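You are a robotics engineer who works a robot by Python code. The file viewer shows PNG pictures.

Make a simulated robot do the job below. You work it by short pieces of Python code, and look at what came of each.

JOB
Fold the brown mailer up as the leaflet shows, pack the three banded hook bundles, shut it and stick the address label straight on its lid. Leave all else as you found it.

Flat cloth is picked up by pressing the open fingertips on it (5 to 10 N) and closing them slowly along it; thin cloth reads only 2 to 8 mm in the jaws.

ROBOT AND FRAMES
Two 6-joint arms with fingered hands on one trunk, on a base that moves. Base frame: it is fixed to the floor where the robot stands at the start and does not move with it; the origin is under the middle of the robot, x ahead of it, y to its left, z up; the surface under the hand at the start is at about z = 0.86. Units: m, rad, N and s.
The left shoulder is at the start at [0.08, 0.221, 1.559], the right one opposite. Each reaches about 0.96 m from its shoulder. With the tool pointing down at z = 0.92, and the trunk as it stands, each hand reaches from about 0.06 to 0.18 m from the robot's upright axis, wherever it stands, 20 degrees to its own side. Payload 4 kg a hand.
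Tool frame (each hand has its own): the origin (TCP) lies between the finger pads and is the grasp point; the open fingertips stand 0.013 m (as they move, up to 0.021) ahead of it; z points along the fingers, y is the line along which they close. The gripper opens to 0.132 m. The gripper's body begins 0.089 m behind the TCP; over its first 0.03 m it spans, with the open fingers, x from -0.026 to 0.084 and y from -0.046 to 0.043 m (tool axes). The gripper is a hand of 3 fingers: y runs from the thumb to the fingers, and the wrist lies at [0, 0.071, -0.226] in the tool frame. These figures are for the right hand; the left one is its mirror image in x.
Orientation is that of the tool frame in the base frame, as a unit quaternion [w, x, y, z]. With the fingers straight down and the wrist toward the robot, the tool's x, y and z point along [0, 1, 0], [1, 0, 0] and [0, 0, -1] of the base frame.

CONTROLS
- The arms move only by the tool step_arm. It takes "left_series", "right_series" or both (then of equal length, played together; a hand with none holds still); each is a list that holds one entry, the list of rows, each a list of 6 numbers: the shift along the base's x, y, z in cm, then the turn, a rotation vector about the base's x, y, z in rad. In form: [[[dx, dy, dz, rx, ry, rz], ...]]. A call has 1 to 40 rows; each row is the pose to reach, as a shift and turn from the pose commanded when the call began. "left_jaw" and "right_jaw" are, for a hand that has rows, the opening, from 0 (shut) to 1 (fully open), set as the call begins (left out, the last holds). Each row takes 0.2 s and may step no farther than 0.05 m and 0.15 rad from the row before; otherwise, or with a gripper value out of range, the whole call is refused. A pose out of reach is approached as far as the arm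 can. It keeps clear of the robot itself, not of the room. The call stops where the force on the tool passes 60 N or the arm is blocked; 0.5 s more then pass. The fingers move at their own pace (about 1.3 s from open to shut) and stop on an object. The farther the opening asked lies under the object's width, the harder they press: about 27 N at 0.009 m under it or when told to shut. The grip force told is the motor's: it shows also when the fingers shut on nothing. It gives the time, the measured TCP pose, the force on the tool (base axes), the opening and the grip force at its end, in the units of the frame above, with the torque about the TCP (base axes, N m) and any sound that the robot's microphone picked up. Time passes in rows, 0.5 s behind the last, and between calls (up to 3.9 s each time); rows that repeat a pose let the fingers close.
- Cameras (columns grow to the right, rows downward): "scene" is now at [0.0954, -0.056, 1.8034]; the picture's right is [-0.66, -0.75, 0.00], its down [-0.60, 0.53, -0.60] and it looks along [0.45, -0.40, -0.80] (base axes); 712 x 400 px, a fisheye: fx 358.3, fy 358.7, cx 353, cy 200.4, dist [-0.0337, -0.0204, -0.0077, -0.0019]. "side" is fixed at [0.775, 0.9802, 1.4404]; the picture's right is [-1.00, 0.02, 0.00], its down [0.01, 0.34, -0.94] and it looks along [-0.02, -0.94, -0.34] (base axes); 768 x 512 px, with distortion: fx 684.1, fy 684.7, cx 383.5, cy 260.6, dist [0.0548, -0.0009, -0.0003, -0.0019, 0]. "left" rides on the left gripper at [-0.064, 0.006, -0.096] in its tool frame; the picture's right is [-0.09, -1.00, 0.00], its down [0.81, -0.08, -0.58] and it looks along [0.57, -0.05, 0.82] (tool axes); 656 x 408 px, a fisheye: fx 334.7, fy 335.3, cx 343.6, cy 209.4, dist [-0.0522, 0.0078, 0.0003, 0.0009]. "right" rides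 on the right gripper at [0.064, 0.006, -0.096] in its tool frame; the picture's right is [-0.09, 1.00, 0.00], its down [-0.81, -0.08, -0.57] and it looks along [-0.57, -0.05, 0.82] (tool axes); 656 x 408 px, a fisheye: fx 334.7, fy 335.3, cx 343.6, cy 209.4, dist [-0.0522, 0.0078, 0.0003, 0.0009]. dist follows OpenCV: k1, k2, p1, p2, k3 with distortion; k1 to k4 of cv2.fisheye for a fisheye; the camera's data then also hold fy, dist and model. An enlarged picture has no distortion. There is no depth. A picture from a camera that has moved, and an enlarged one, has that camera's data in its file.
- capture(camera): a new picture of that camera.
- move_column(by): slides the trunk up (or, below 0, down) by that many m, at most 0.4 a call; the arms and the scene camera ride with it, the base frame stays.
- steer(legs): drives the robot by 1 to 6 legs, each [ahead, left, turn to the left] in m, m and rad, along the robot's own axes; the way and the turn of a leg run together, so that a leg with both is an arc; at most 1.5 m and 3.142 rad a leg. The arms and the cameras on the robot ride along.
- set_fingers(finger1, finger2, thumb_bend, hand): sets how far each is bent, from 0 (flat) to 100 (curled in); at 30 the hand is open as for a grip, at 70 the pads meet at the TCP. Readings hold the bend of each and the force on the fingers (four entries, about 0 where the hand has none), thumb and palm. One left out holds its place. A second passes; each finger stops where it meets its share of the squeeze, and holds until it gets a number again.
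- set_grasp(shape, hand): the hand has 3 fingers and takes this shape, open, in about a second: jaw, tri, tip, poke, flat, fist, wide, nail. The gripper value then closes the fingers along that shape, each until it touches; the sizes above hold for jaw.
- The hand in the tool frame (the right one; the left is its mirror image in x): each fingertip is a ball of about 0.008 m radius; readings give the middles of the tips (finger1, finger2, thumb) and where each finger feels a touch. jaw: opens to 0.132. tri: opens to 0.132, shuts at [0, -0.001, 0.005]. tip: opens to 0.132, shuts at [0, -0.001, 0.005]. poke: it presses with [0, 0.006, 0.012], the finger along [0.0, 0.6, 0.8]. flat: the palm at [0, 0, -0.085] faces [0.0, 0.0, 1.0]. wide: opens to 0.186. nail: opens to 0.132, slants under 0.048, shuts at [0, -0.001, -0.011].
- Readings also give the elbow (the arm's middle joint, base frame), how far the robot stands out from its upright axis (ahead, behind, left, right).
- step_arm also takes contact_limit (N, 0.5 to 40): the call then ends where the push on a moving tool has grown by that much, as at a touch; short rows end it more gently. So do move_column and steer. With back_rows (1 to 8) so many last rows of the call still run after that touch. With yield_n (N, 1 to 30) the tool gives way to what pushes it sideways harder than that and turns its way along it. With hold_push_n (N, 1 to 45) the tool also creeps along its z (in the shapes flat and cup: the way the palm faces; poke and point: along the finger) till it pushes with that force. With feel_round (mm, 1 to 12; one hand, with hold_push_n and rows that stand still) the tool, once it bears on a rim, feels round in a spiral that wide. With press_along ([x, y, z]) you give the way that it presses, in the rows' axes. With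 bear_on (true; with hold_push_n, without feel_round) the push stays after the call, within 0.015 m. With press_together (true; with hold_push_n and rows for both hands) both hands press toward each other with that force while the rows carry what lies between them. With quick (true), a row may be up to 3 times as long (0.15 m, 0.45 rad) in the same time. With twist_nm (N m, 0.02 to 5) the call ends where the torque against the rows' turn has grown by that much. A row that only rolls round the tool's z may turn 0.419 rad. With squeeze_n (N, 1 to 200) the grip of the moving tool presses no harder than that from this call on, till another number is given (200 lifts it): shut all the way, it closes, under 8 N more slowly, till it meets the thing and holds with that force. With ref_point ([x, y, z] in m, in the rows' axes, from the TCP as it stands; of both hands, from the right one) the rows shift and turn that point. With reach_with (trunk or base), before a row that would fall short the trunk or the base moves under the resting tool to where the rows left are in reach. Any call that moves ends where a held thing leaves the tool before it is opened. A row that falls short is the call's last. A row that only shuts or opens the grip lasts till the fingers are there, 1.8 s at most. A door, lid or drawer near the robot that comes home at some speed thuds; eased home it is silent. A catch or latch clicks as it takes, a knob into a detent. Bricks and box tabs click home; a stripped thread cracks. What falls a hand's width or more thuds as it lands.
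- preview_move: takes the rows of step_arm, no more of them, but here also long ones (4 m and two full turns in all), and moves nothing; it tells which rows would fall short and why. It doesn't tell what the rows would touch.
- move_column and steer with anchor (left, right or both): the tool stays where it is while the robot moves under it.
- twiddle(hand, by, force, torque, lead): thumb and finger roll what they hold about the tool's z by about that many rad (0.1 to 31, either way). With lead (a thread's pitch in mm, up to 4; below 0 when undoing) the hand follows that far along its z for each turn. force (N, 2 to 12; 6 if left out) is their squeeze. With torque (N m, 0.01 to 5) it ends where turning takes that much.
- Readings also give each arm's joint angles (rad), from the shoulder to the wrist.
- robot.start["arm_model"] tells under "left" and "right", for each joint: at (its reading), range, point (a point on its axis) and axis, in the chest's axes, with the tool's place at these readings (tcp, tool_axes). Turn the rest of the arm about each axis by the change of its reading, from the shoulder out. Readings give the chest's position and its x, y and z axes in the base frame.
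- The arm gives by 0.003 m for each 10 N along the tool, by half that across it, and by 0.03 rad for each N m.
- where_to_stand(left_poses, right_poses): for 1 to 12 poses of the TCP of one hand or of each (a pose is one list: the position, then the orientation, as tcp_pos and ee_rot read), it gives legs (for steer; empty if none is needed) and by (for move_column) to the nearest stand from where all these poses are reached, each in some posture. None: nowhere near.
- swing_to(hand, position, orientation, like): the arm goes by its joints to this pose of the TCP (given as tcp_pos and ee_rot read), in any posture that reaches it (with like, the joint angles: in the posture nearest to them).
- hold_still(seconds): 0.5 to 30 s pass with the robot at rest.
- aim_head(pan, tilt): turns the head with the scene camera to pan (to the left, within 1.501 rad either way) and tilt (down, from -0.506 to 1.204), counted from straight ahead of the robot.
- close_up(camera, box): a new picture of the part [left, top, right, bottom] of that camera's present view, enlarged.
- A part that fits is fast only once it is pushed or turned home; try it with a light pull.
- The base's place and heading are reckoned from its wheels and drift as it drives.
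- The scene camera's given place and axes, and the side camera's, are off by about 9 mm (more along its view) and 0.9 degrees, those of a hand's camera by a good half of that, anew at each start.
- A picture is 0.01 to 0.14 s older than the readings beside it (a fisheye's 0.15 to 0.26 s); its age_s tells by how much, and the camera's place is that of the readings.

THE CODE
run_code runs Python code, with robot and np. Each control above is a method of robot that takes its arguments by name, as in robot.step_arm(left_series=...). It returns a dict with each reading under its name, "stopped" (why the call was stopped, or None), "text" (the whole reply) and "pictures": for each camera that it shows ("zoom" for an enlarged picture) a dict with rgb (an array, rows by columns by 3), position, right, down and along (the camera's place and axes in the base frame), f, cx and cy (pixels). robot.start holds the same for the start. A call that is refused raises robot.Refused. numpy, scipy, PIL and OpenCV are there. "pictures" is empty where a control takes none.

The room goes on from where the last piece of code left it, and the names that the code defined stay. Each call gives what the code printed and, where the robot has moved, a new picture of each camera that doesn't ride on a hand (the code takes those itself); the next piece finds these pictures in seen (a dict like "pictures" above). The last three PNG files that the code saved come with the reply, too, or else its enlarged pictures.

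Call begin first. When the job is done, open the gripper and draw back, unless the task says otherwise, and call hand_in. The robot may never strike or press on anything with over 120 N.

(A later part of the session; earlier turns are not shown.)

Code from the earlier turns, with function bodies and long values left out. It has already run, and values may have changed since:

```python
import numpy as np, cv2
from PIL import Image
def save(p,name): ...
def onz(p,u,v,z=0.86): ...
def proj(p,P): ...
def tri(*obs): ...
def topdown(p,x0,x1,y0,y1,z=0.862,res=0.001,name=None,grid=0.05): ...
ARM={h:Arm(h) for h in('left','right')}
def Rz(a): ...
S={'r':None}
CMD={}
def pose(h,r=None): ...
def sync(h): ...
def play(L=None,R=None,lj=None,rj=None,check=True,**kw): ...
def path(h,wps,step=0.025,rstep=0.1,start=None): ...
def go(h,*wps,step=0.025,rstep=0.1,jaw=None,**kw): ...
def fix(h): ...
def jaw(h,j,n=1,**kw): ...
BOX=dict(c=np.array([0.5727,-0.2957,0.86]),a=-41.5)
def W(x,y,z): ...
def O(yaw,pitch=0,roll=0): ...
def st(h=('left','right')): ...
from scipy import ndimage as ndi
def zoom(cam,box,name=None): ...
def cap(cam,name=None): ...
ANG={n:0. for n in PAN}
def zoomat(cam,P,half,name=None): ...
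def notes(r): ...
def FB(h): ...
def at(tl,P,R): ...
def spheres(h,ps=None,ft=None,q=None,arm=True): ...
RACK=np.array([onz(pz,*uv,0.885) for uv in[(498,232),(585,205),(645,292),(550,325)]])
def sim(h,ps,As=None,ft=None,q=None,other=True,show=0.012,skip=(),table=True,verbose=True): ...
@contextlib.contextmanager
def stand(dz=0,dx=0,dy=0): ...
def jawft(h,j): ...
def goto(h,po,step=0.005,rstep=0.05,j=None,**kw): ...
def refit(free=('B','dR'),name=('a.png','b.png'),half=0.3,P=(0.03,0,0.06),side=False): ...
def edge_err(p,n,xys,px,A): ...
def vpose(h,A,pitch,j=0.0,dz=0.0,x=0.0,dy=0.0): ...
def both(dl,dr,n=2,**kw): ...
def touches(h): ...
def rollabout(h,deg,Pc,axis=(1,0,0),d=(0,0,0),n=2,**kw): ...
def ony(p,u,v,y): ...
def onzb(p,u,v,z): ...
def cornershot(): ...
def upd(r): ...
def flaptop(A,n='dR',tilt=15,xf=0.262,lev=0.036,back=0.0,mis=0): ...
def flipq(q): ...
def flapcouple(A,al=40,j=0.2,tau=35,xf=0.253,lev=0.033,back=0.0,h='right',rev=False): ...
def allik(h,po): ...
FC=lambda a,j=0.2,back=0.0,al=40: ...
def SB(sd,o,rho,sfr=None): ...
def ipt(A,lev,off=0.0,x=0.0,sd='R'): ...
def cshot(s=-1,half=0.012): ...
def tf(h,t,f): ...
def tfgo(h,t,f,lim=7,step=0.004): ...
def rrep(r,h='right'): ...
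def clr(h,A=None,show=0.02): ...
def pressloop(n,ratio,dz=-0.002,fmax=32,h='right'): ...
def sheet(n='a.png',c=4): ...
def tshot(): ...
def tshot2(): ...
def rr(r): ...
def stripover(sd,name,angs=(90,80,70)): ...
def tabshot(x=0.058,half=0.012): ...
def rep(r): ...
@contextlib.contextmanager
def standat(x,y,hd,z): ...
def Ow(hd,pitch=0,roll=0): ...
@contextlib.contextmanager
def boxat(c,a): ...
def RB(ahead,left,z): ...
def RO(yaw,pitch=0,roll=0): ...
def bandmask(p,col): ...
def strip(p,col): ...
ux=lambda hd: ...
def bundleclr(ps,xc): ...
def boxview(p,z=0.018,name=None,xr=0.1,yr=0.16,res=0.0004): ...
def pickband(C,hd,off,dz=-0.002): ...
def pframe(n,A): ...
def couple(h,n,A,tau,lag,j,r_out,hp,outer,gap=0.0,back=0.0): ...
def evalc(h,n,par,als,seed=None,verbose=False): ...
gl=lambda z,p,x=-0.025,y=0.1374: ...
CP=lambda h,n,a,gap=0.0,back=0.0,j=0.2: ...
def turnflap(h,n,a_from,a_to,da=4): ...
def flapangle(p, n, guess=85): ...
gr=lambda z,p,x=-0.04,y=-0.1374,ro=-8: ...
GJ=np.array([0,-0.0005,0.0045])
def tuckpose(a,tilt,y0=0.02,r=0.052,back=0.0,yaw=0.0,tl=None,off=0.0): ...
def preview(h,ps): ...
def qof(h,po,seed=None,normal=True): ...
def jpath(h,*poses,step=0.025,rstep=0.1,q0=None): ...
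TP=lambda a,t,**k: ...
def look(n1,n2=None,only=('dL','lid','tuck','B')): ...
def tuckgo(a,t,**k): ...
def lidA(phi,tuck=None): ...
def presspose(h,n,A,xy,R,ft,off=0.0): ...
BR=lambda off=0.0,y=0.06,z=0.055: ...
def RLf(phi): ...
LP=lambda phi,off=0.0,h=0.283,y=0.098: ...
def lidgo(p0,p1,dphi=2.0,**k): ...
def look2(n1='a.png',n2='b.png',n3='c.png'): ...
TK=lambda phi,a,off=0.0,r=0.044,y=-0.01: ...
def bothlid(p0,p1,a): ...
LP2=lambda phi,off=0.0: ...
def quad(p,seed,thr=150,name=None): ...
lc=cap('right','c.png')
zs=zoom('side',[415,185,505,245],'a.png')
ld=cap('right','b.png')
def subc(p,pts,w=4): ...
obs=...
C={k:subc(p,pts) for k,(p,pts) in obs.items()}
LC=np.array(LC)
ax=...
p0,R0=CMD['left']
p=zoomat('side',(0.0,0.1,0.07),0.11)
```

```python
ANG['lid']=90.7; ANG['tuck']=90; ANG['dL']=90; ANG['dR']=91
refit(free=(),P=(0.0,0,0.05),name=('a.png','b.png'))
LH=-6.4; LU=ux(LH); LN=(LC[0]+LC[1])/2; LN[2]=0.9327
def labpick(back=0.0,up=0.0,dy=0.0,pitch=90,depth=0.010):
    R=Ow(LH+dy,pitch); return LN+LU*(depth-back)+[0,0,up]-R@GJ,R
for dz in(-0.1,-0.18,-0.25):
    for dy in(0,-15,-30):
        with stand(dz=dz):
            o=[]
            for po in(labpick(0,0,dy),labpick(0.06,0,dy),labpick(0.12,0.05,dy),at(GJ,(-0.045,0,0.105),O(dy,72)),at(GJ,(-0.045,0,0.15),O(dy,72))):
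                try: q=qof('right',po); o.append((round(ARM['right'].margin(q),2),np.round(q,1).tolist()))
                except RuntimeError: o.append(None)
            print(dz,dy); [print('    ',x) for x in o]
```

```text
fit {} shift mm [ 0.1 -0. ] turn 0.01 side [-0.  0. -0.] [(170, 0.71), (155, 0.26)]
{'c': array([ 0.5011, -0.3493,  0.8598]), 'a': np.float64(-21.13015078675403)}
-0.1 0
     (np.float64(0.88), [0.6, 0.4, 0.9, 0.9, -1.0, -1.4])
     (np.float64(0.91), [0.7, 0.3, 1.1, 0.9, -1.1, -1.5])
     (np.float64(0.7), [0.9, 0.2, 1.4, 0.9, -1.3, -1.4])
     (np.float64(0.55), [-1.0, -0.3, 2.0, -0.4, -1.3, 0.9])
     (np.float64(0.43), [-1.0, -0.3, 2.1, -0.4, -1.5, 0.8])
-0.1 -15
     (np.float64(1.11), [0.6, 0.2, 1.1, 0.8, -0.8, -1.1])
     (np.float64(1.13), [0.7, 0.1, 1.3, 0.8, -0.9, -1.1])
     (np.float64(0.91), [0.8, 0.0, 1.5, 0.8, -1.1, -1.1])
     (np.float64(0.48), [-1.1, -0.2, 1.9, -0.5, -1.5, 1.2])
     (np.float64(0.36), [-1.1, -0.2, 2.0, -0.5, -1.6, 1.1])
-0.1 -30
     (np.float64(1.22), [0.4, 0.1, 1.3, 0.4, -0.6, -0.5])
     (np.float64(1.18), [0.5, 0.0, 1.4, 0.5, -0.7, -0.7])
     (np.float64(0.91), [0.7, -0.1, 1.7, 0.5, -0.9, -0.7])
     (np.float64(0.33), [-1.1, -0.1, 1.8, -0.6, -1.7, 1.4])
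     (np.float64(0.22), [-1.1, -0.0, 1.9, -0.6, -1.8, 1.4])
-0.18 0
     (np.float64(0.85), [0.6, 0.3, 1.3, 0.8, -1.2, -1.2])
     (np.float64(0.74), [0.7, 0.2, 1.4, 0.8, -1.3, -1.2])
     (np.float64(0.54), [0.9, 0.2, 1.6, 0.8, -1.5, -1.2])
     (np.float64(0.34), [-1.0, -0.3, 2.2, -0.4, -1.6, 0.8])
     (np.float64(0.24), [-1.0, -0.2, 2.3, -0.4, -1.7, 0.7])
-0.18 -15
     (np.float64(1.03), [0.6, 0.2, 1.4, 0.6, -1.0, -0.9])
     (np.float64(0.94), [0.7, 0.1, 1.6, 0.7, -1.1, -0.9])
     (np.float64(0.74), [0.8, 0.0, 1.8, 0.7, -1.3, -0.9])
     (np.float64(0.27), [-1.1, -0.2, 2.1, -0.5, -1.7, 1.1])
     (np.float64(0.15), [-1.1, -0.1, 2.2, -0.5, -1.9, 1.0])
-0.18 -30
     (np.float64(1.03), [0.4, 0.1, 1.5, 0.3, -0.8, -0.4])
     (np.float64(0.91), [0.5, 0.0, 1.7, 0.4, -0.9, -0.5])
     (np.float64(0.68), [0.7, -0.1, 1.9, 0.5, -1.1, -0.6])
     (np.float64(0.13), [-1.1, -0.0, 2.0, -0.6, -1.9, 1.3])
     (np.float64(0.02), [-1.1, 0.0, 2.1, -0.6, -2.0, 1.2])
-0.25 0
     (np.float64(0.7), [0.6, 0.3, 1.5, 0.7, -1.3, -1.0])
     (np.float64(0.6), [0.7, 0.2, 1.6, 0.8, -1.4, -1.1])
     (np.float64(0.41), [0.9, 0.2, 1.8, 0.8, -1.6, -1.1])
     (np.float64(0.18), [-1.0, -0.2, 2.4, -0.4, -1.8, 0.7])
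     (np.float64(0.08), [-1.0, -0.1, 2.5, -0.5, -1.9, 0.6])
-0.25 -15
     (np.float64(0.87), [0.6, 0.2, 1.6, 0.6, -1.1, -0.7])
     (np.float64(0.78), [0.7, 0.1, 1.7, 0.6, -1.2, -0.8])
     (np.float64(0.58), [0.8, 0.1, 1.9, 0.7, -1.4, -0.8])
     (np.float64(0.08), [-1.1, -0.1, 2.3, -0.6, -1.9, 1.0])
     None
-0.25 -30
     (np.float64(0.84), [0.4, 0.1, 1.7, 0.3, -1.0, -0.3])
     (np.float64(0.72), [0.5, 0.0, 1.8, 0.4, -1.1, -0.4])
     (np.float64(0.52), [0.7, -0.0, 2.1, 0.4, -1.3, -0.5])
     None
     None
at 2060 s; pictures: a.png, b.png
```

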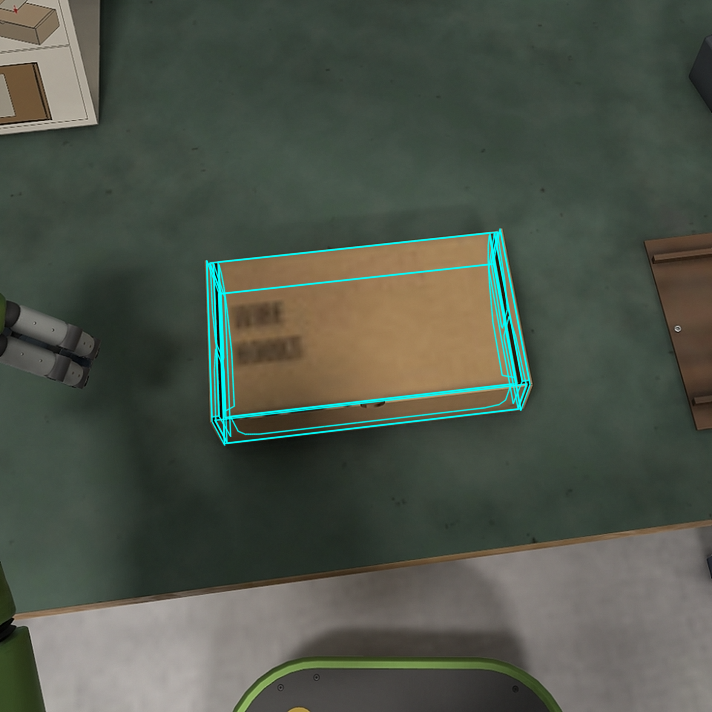

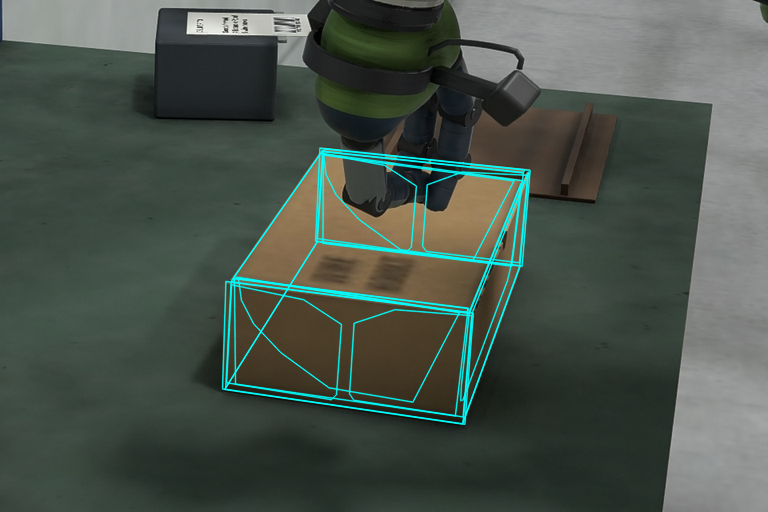

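```python
go('left',(W(-0.03,0.27,0.20),O(-120,38,8)))
go('right',(np.array([0.40,-0.80,1.04]),Ow(75,15)))
r=upd(robot.move_column(by=-0.1,anchor='right')); notes(r); sync('left'); sync('right'); st(); print(S['r']['chest position'])
ps=jpath('right',(np.array([0.40,-0.84,1.02]),Ow(20,65)),labpick(0.07,0.03)); ps+=path('right',[labpick(0.035)],start=ps[-1],step=0.01)
q=sim('right',ps,ft=jawft('right',0.15),show=0.03); preview('right',ps[::2])
sp,tg=spheres('right',labpick(),jawft('right',0.15),qof('right',labpick(),q))
for t in sorted(set(tg)): i=np.where(tg==t)[0]; k=i[np.argmin(sp[i,2]-sp[i,3])]; print(t,np.round(sp[k,:3],3),round(sp[k,2]-sp[k,3]-0.8598,3))
print(RACK)
```

```text
left B [-0.027   0.2713  0.1006] cmd-meas [0. 0. 0.] F_B [0.3 0.  1.7] op 0.0 g 27.6 ff [0.1, 0.0, 0.0, 0.0, 0.0, 0.0]
right B [ 0.0682 -0.4568  0.1835] cmd-meas [0. 0. 0.] F_B [0.2 0.1 0.9] op 0.1313 g 0.1 ff [0.0, 0.0, 0.1, 0.0, 0.0, 0.0]
[0.0811, -0.1644, 1.4661]
right n 27 margin 0.22 other (322, 'upper', 'upper', 0) | disp/f_tip:21@26 rack/body:-29@26 rack/t_prox:-11@22 table/body:24@26 table/t_mid:20@26 table/t_prox:18@26
every row is in reach
right fingertips at the last pose, as now bent (base frame): [[0.452, -0.851, 1.007], [0.449, -0.875, 1.007], [0.45, -0.863, 0.858]]
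body [ 0.368 -0.855  0.913] 0.024
box [ 0.372 -0.893  0.933] 0.062
cam [ 0.366 -0.814  0.939] 0.062
elbow [ 0.161 -0.64   1.067] 0.148
f_mid [ 0.475 -0.855  0.964] 0.095
f_prox [ 0.4   -0.846  0.961] 0.091
f_tip [ 0.487 -0.856  0.951] 0.083
fore [ 0.256 -0.842  1.004] 0.099
t_mid [ 0.445 -0.863  0.889] 0.02
t_prox [ 0.445 -0.863  0.889] 0.018
t_tip [ 0.47  -0.866  0.906] 0.038
upper [ 0.12  -0.554  1.134] 0.214
wj [ 0.243 -0.844  0.989] 0.081
wrist [ 0.309 -0.848  0.959] 0.059
[[ 0.4977 -0.6655  0.885 ]
 [ 0.4103 -0.8901  0.885 ]
 [ 0.1818 -0.7916  0.885 ]
 [ 0.27   -0.5684  0.885 ]]
at 2065 s; pictures: scene, side
```

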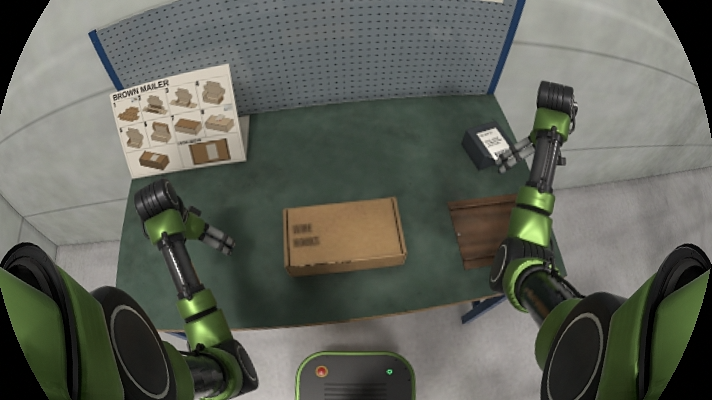

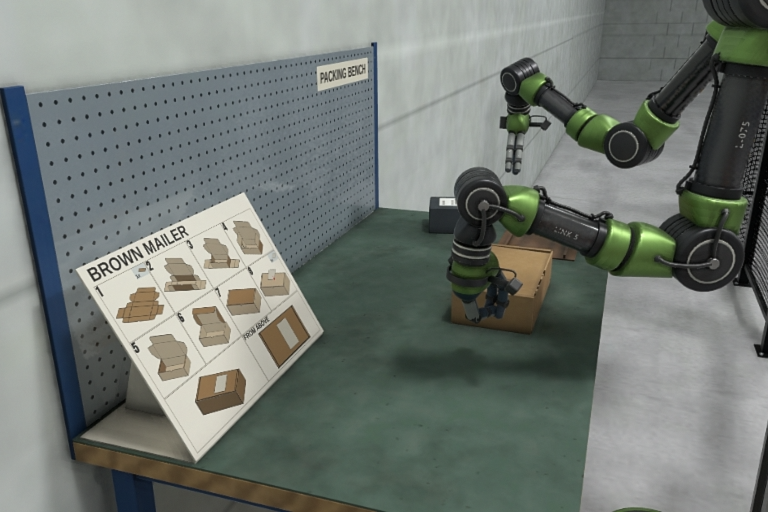

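```python
LPK=lambda back=0.0,up=0.0: labpick(back,up,pitch=85)
ps=jpath('right',(np.array([0.40,-0.84,1.02]),Ow(20,65)),LPK(0.065,0.03)); ps+=path('right',[LPK(0.035)],start=ps[-1],step=0.008)
jaw('right',0.16,4,squeeze_n=200)
play(R=ps[:-6]); play(R=ps[-6:],contact_limit=4); fix('right'); st('right'); print(S['r']['right_fingertips'])
tw=np.array(S['r']['right_fingertips'])@pose('right')[1].T+pose('right')[0]; print(tw)
le=cap('right'); im=np.asarray(le['rgb']).astype(np.uint8).copy()
for u,v in proj(le,LC): cv2.circle(im,(int(round(u)),int(round(v))),3,(255,0,0),1)
Image.fromarray(im).save('a.png')
zs=zoom('side',[430,170,540,245],'b.png')
```

```text
right B [ 0.1335 -0.5001  0.0742] cmd-meas [ 0.0002  0.0005 -0.0004] F_B [0.6 0.1 0.3] op 0.0194 g 0.0 ff [0.1, 0.0, 0.0, 0.0, 0.0, 0.0]
[[0.0121, 0.0188, 0.0058], [-0.0119, 0.0192, 0.0055], [-0.0002, -0.0191, 0.004]]
[[ 0.454  -0.8528  0.9523]
 [ 0.451  -0.8767  0.9526]
 [ 0.4477 -0.8643  0.9146]]
at 2076 s; pictures: scene, side, a.png, b.png
```

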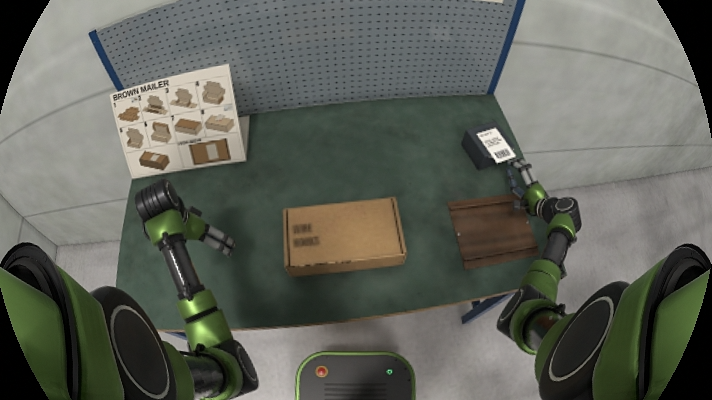

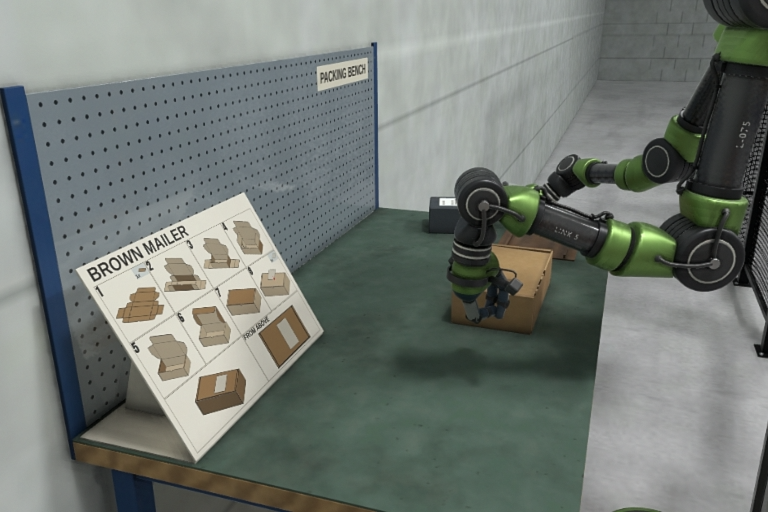

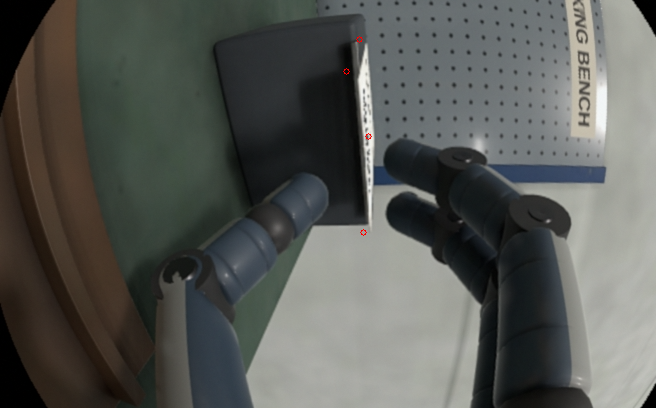

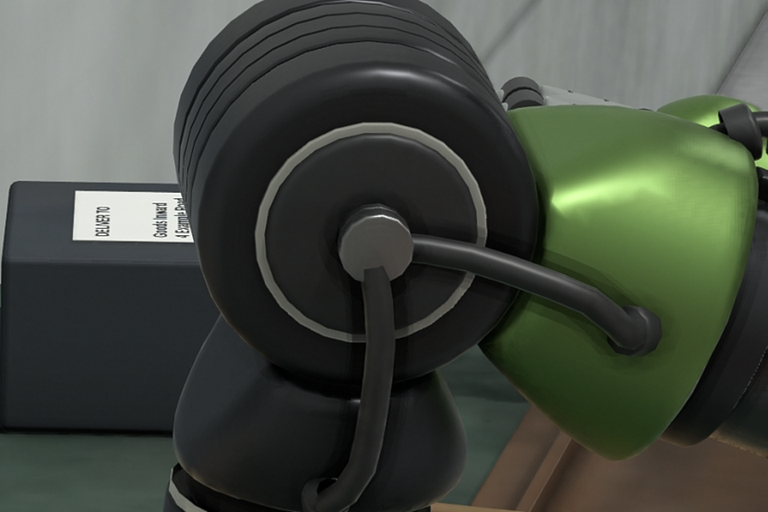

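```python
ps=jpath('left',(W(-0.14,0.36,0.05+0.03),O(-120,45,20))); q=sim('left',ps,show=0.03)
if q is not None: play(L=ps)
zr=zoom('right',[260,20,500,260]); im=np.asarray(zr['rgb']).astype(np.uint8).copy()
for u,v in proj(zr,LC): cv2.circle(im,(int(round(u)),int(round(v))),4,(255,0,0),1)
for (u,v),t in zip(proj(zr,tw),tw): cv2.circle(im,(int(round(u)),int(round(v))),int(0.008*zr['f']/((t-zr['position'])@zr['along'])),(0,255,0),1)
Image.fromarray(im).save('a.png')
zs=zoom('side',[430,170,540,245]); im=np.asarray(zs['rgb']).astype(np.uint8).copy()
for u,v in proj(zs,np.vstack([LC,tw])): cv2.circle(im,(int(round(u)),int(round(v))),4,(255,0,0),1)
Image.fromarray(im).save('b.png')
```

```text
left n 7 margin 0.17 other (321, 'upper', 'upper', 6) |
at 2078 s; pictures: scene, side, a.png, b.png
```

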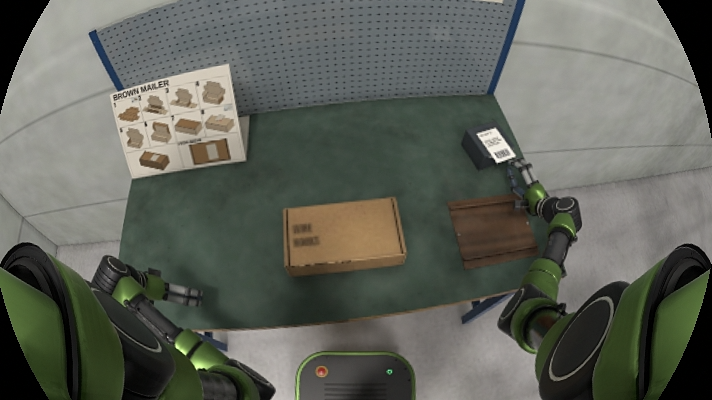

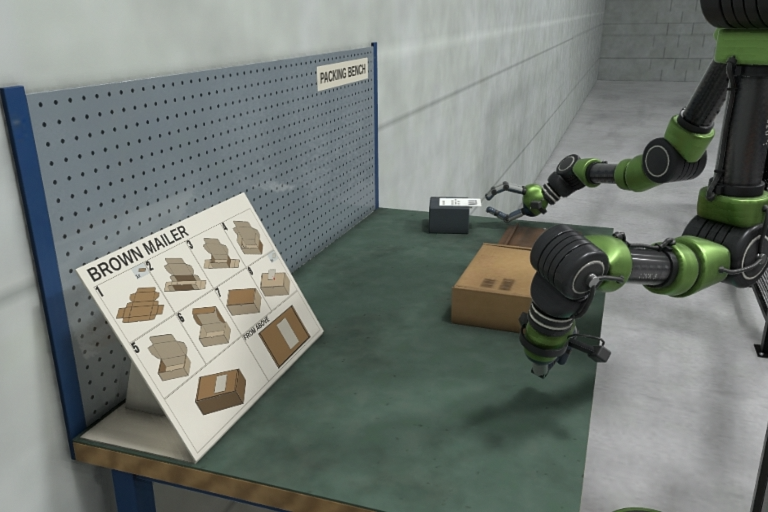

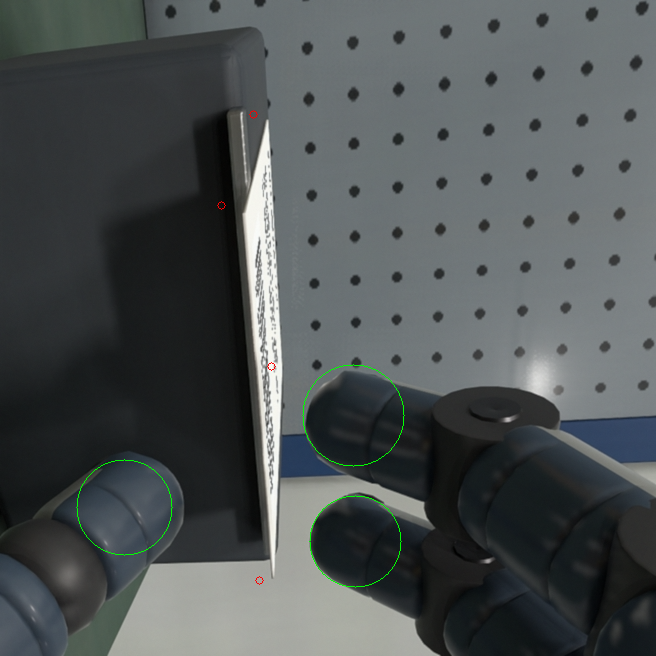

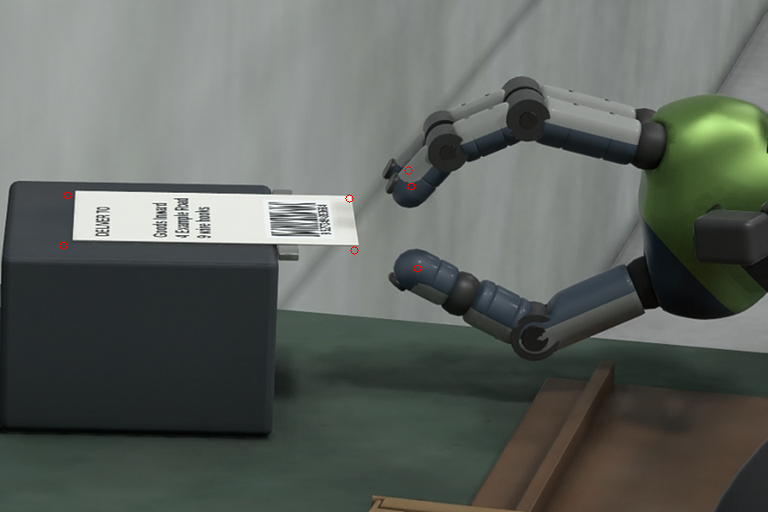

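```python
for i,uv in((0,(273,578)),(1,(244,213))):
    X,e=tri(*([(obs[k][0],*C[k][i]) for k in 'bcd']+[(zr,*uv)]*4)); print(X,np.round(e,4)); LC[i]=X
LN=(LC[0]+LC[1])/2; print(LN)
go('right',LPK(0.02),step=0.004); fix('right')
r=go('right',LPK(0.0),step=0.003,contact_limit=2.0); st('right')
tw=np.array(S['r']['right_fingertips'])@pose('right')[1].T+pose('right')[0]; print(tw)
zr=zoom('right',[260,20,500,260],'a.png'); zs=zoom('side',[440,175,520,229],'b.png')
```

```text
[ 0.4692 -0.9044  0.9363] [0.001  0.0014 0.0002 0.0003 0.0003 0.0003 0.0003]
[ 0.4776 -0.8292  0.9362] [0.001  0.0012 0.0006 0.0002 0.0002 0.0002 0.0002]
[ 0.4734 -0.8668  0.9362]
right B [ 0.1648 -0.4915  0.0759] cmd-meas [0.0013 0.0002 0.0014] F_B [-0.1 -0.  -0.1] op 0.0194 g 0.2 ff [0.0, 0.0, 0.1, 0.0, 0.0, 0.0]
[[ 0.4863 -0.8558  0.9539]
 [ 0.4835 -0.8797  0.9544]
 [ 0.4798 -0.8676  0.9163]]
at 2081 s; pictures: scene, side, a.png, b.png
```

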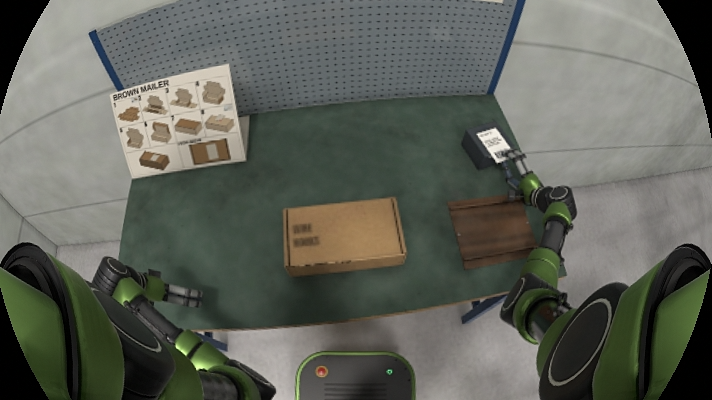

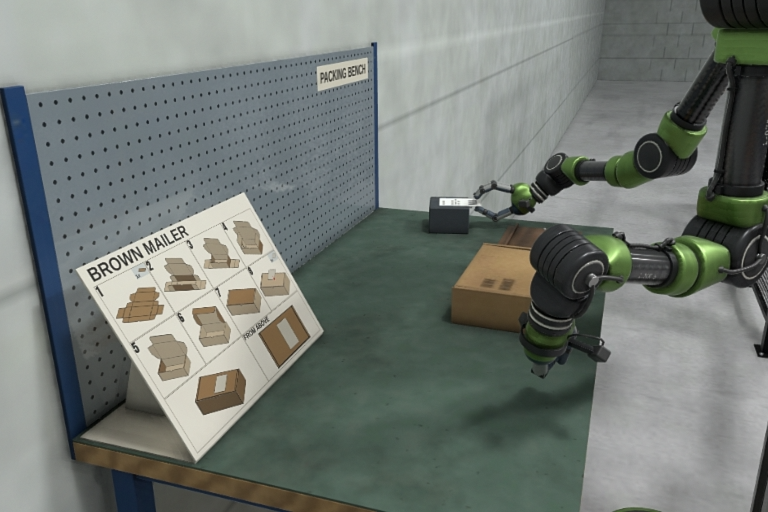

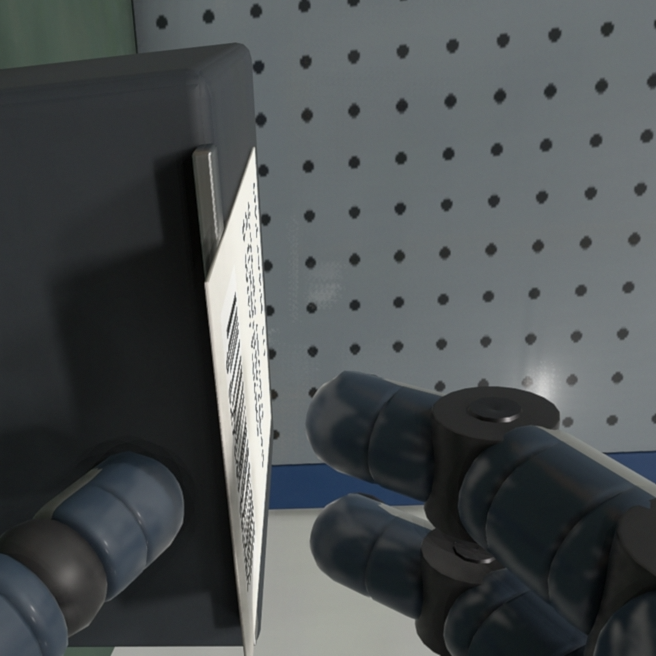

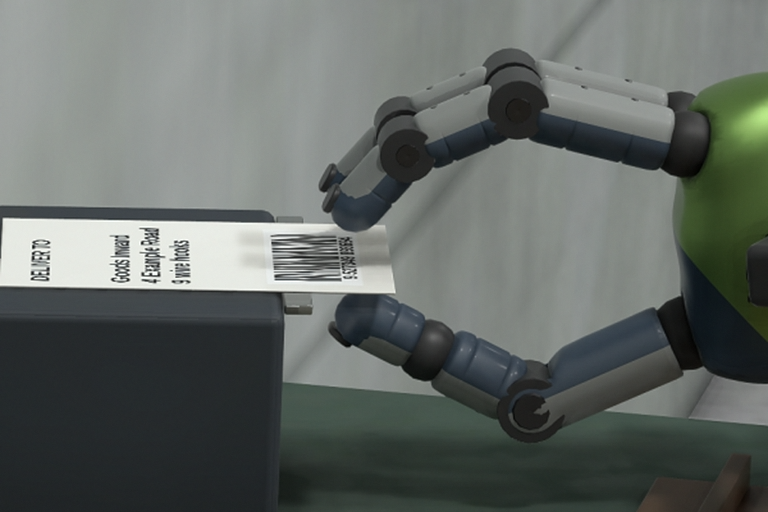

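```python
r=go('right',LPK(-0.0025,0.001),step=0.002,contact_limit=2.0); st('right')
jaw('right',0.0,5,squeeze_n=15); st('right'); print(S['r']['right_fingertips'],S['r']['right_bend'],touches('right'))
zr=zoom('right',[260,20,500,260],'a.png'); zs=zoom('side',[440,175,520,229],'b.png')
```

```text
right B [ 0.168  -0.4904  0.0783] cmd-meas [ 0.0005 -0.0002  0.    ] F_B [0.3 0.7 0.2] op 0.0194 g 0.1 ff [0.1, 0.0, 0.0, 0.0, 0.0, 0.1]
right B [ 0.1677 -0.4908  0.0784] cmd-meas [ 0.0008  0.0001 -0.0001] F_B [-0.3 -0.2  0.1] op 0.0 g 15.1 ff [7.0, 7.3, 0.0, 0.0, 14.0, 0.0]
[[0.0117, 0.0046, 0.0049], [-0.0115, 0.0051, 0.0051], [0.0001, -0.0068, 0.0038]] [71.0, 71.0, 71.0] [array([ 0.1699, -0.4794,  0.078 ]), array([ 0.1759, -0.4998,  0.0785]), array([ 0.1706, -0.4909,  0.077 ])]
at 2084 s; pictures: scene, side, a.png, b.png
```

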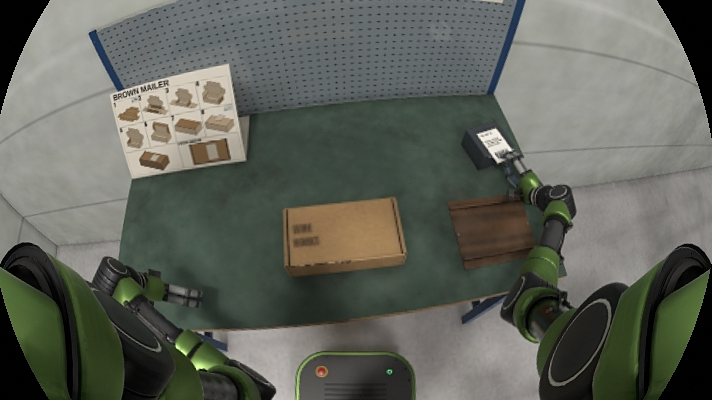

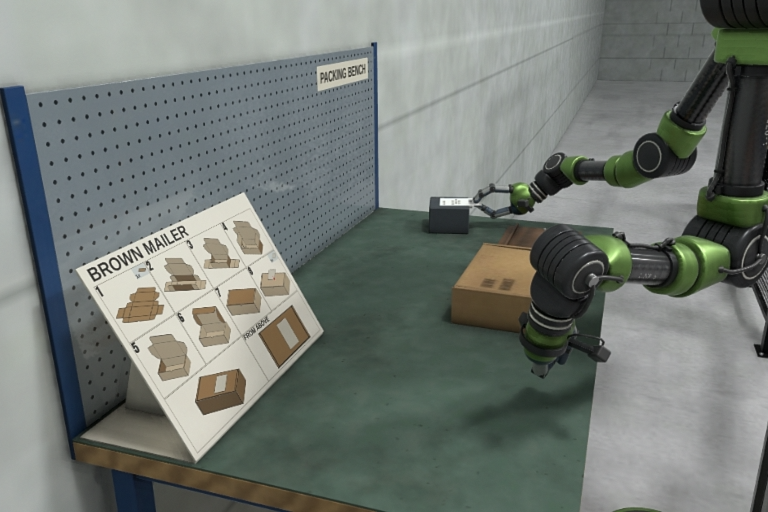

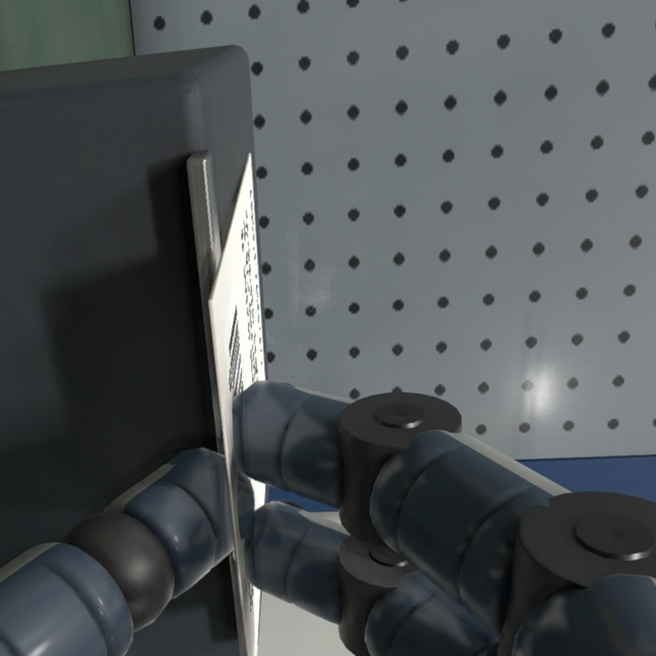

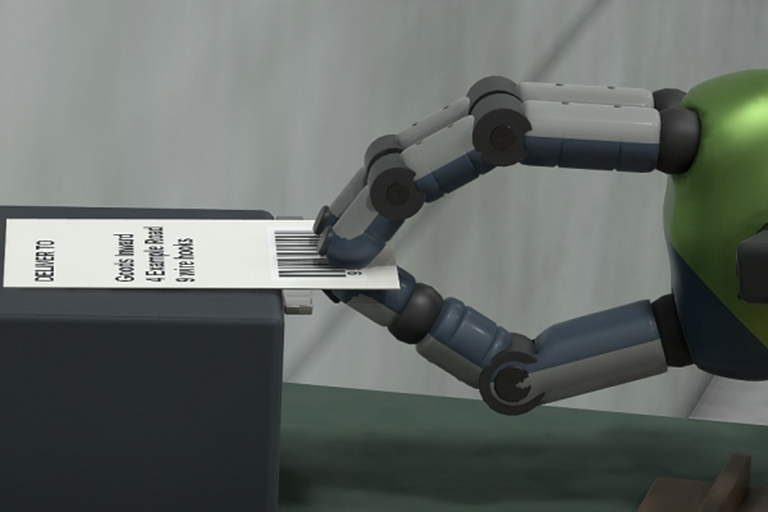

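```python
r=go('right',LPK(0.008,0.004),step=0.002,contact_limit=6); st('right')
zs=zoom('side',[425,165,525,232],'a.png')
if not r['stopped']:
    r=go('right',LPK(0.025,0.016),step=0.003,contact_limit=6); st('right')
    zs=zoom('side',[425,165,525,232],'b.png'); cap('right','c.png')
```

```text
right B [ 0.1561 -0.4946  0.0811] cmd-meas [0.0022 0.0013 0.0002] F_B [0.3 0.3 0. ] op 0.0 g 14.6 ff [7.0, 6.9, 0.1, 0.1, 13.9, 0.0]
right B [ 0.1411 -0.4988  0.0924] cmd-meas [0.0008 0.0012 0.0009] F_B [-0.2 -0.2  0.7] op 0.0 g 14.7 ff [7.1, 7.0, 0.0, 0.0, 14.1, 0.0]
at 2087 s; pictures: scene, side, a.png, b.png, c.png
```

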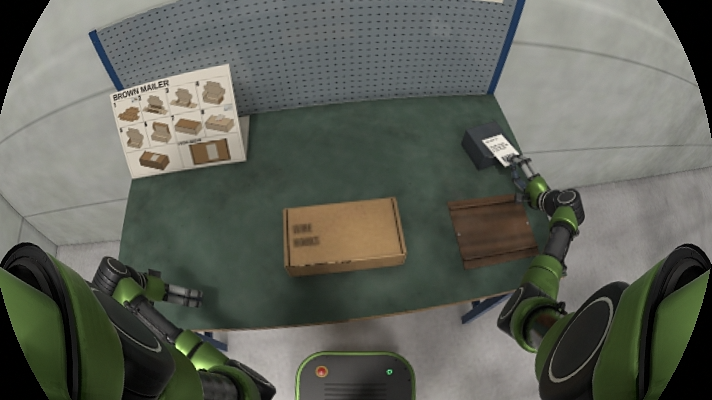

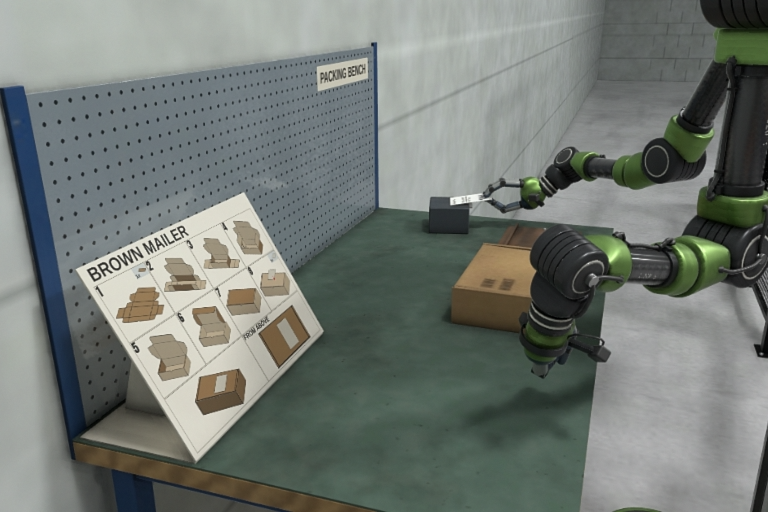

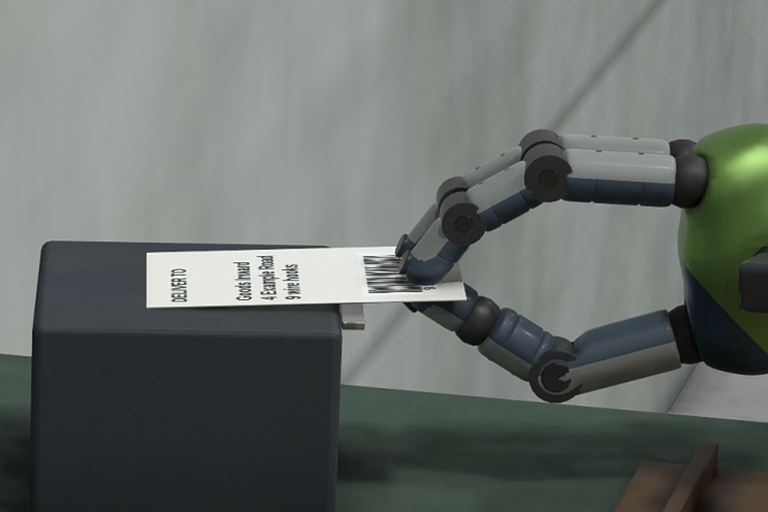

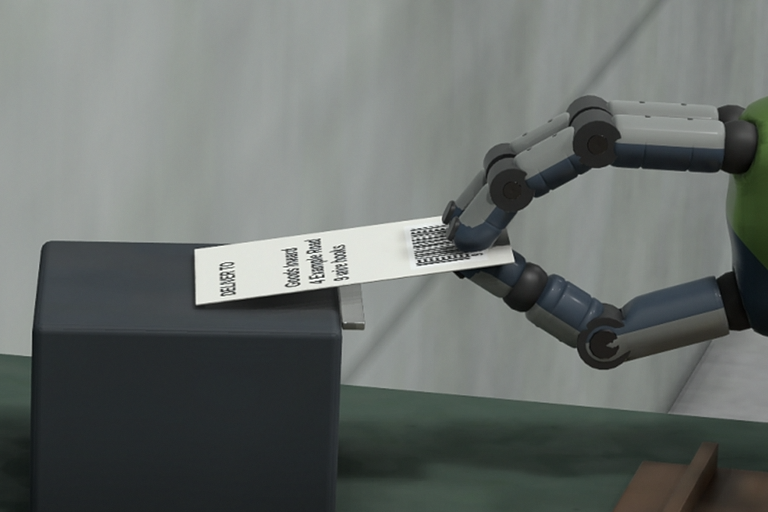

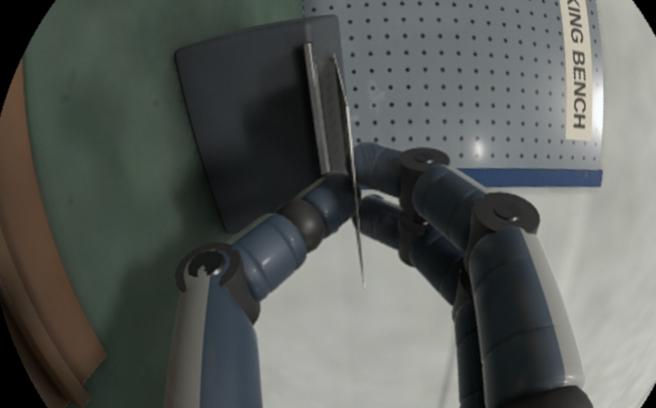

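```python
go('right',LPK(0.04,0.07),step=0.006); st('right'); zoom('side',[425,150,545,230],'a.png')
tgt=at(GJ,(-0.045,0,0.15),O(0,76))
ps=path('right',[(LPK(0.06,0.08)[0]+[0,0.05,0],Ow(-12,82)),at(GJ,(-0.02,-0.22,0.155),O(0,78)),tgt],step=0.02,rstep=0.06)
q=sim('right',ps,show=0.03); preview('right',ps[::2])
if q is not None:
    play(R=ps); fix('right'); st('right')
    save(zoomat('scene',(0.0,0,0.11),0.17),'b.png'); save(zoomat('side',(0.0,0,0.11),0.16),'c.png')
```

```text
right B [ 0.1255 -0.5004  0.1484] cmd-meas [ 0.002  -0.001  -0.0011] F_B [ 0.6 -0.3  0.1] op 0.0 g 15.1 ff [7.1, 7.1, 0.1, 0.1, 14.1, 0.0]
right n 29 margin 0.32 other (122, 'wj', 'upper', 28) | 
right hand would fall short: row 7 (row 7: the arm would meet the robot's body; short by 0.007 m and 0.0 rad; another posture of the arm reaches the last pose; with reach_with the robot looks for a place from which the rows are in reach)
right fingertips at the last pose, as now bent (base frame): [[0.464, -0.323, 1.015], [0.456, -0.345, 1.015], [0.455, -0.332, 1.004]]
right B [-0.0492 -0.0006  0.151 ] cmd-meas [-0.      0.0006  0.0006] F_B [ 0.2 -0.7  0.1] op 0.0 g 14.9 ff [7.1, 7.3, 0.0, 0.1, 14.4, 0.0]
at 2097 s; pictures: scene, side, a.png, b.png, c.png
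```

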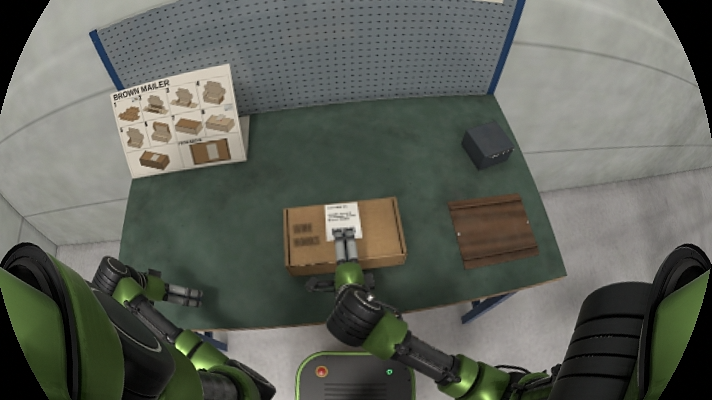

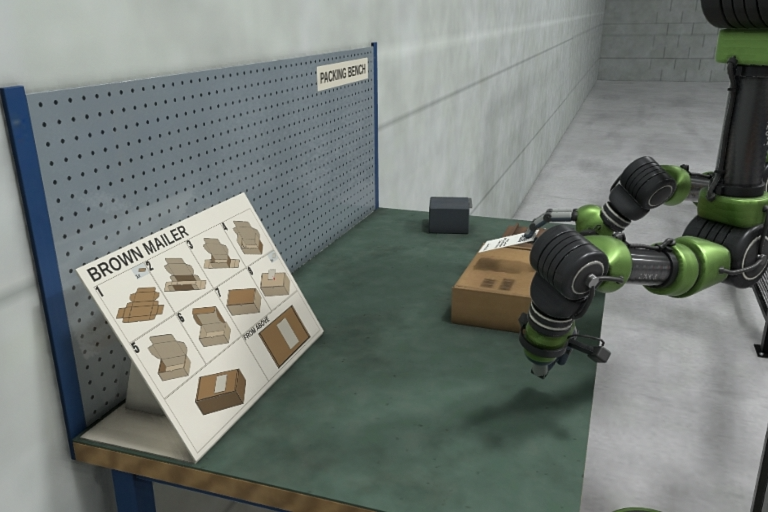

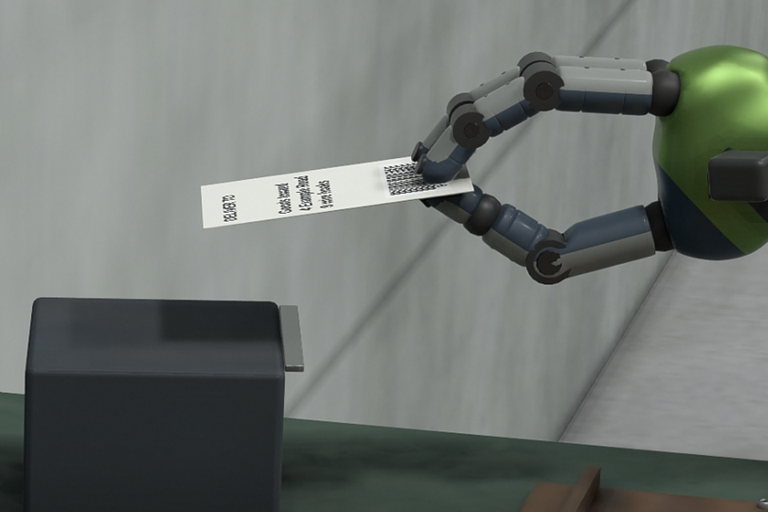

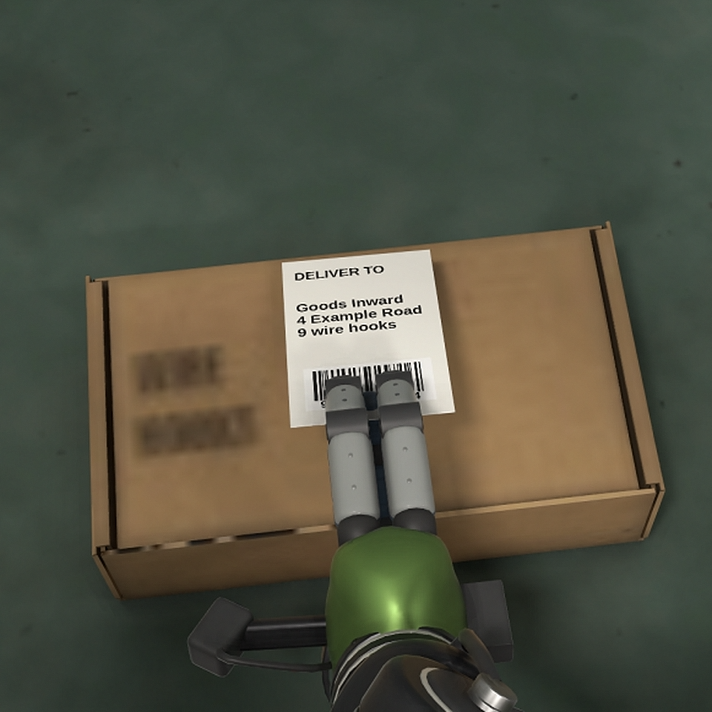

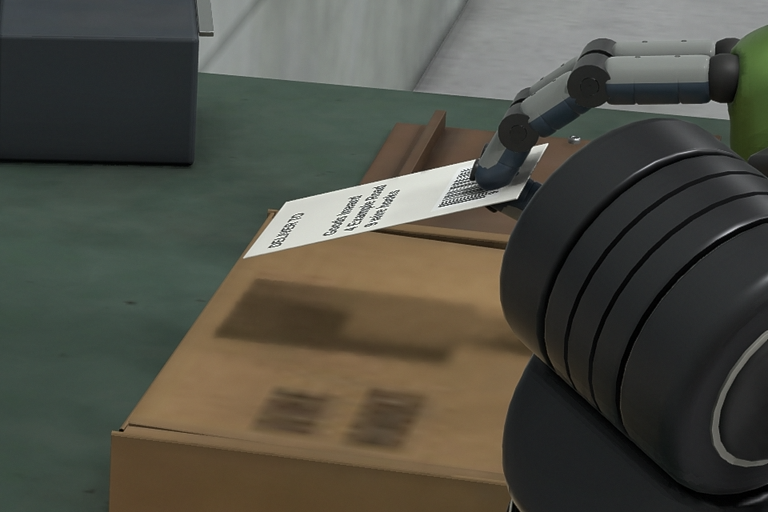

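```python
r=upd(robot.move_column(by=0.09,anchor='right')); notes(r); sync('left'); sync('right'); st(); print(S['r']['chest position'])
ps=jpath('left',(W(0.0,0.26,0.24),O(-125,40,12)),(W(0.08,0.22,0.26),O(-125,45,12))); q=sim('left',ps,show=0.03)
if q is not None: play(L=ps)
p1,p2=refit(free=(),P=(0.0,0,0.06),half=0.2,name=('a.png',None))
s1=zoomat('scene',(0.0,0,0.11),0.17); save(s1,'b.png'); s2=zoomat('side',(0.0,0,0.11),0.16); save(s2,'c.png')
```

```text
left B [-0.1418  0.3594  0.1686] cmd-meas [0. 0. 0.] F_B [ 0.1 -0.5  0.8] op 0.0 g 27.3 ff [0.0, 0.0, 0.1, 0.0, 0.0, 0.0]
right B [-0.0495 -0.0009  0.1508] cmd-meas [0. 0. 0.] F_B [ 0.2  0.2 -0.8] op 0.0 g 14.9 ff [7.3, 7.2, 0.0, 0.0, 14.6, 0.0]
[0.0789, -0.1618, 1.5517]
left n 13 margin 0.03 other (135, 'elbow', 'wj', 0) | 
fit {} shift mm [-0.2  0.2] turn -0.02 side [-0.  0. -0.] [(145, 0.32), (153, 0.25)]
{'c': array([ 0.5009, -0.3491,  0.8598]), 'a': np.float64(-21.1538233603996)}
at 2103 s; pictures: scene, side, a.png, b.png, c.png
```

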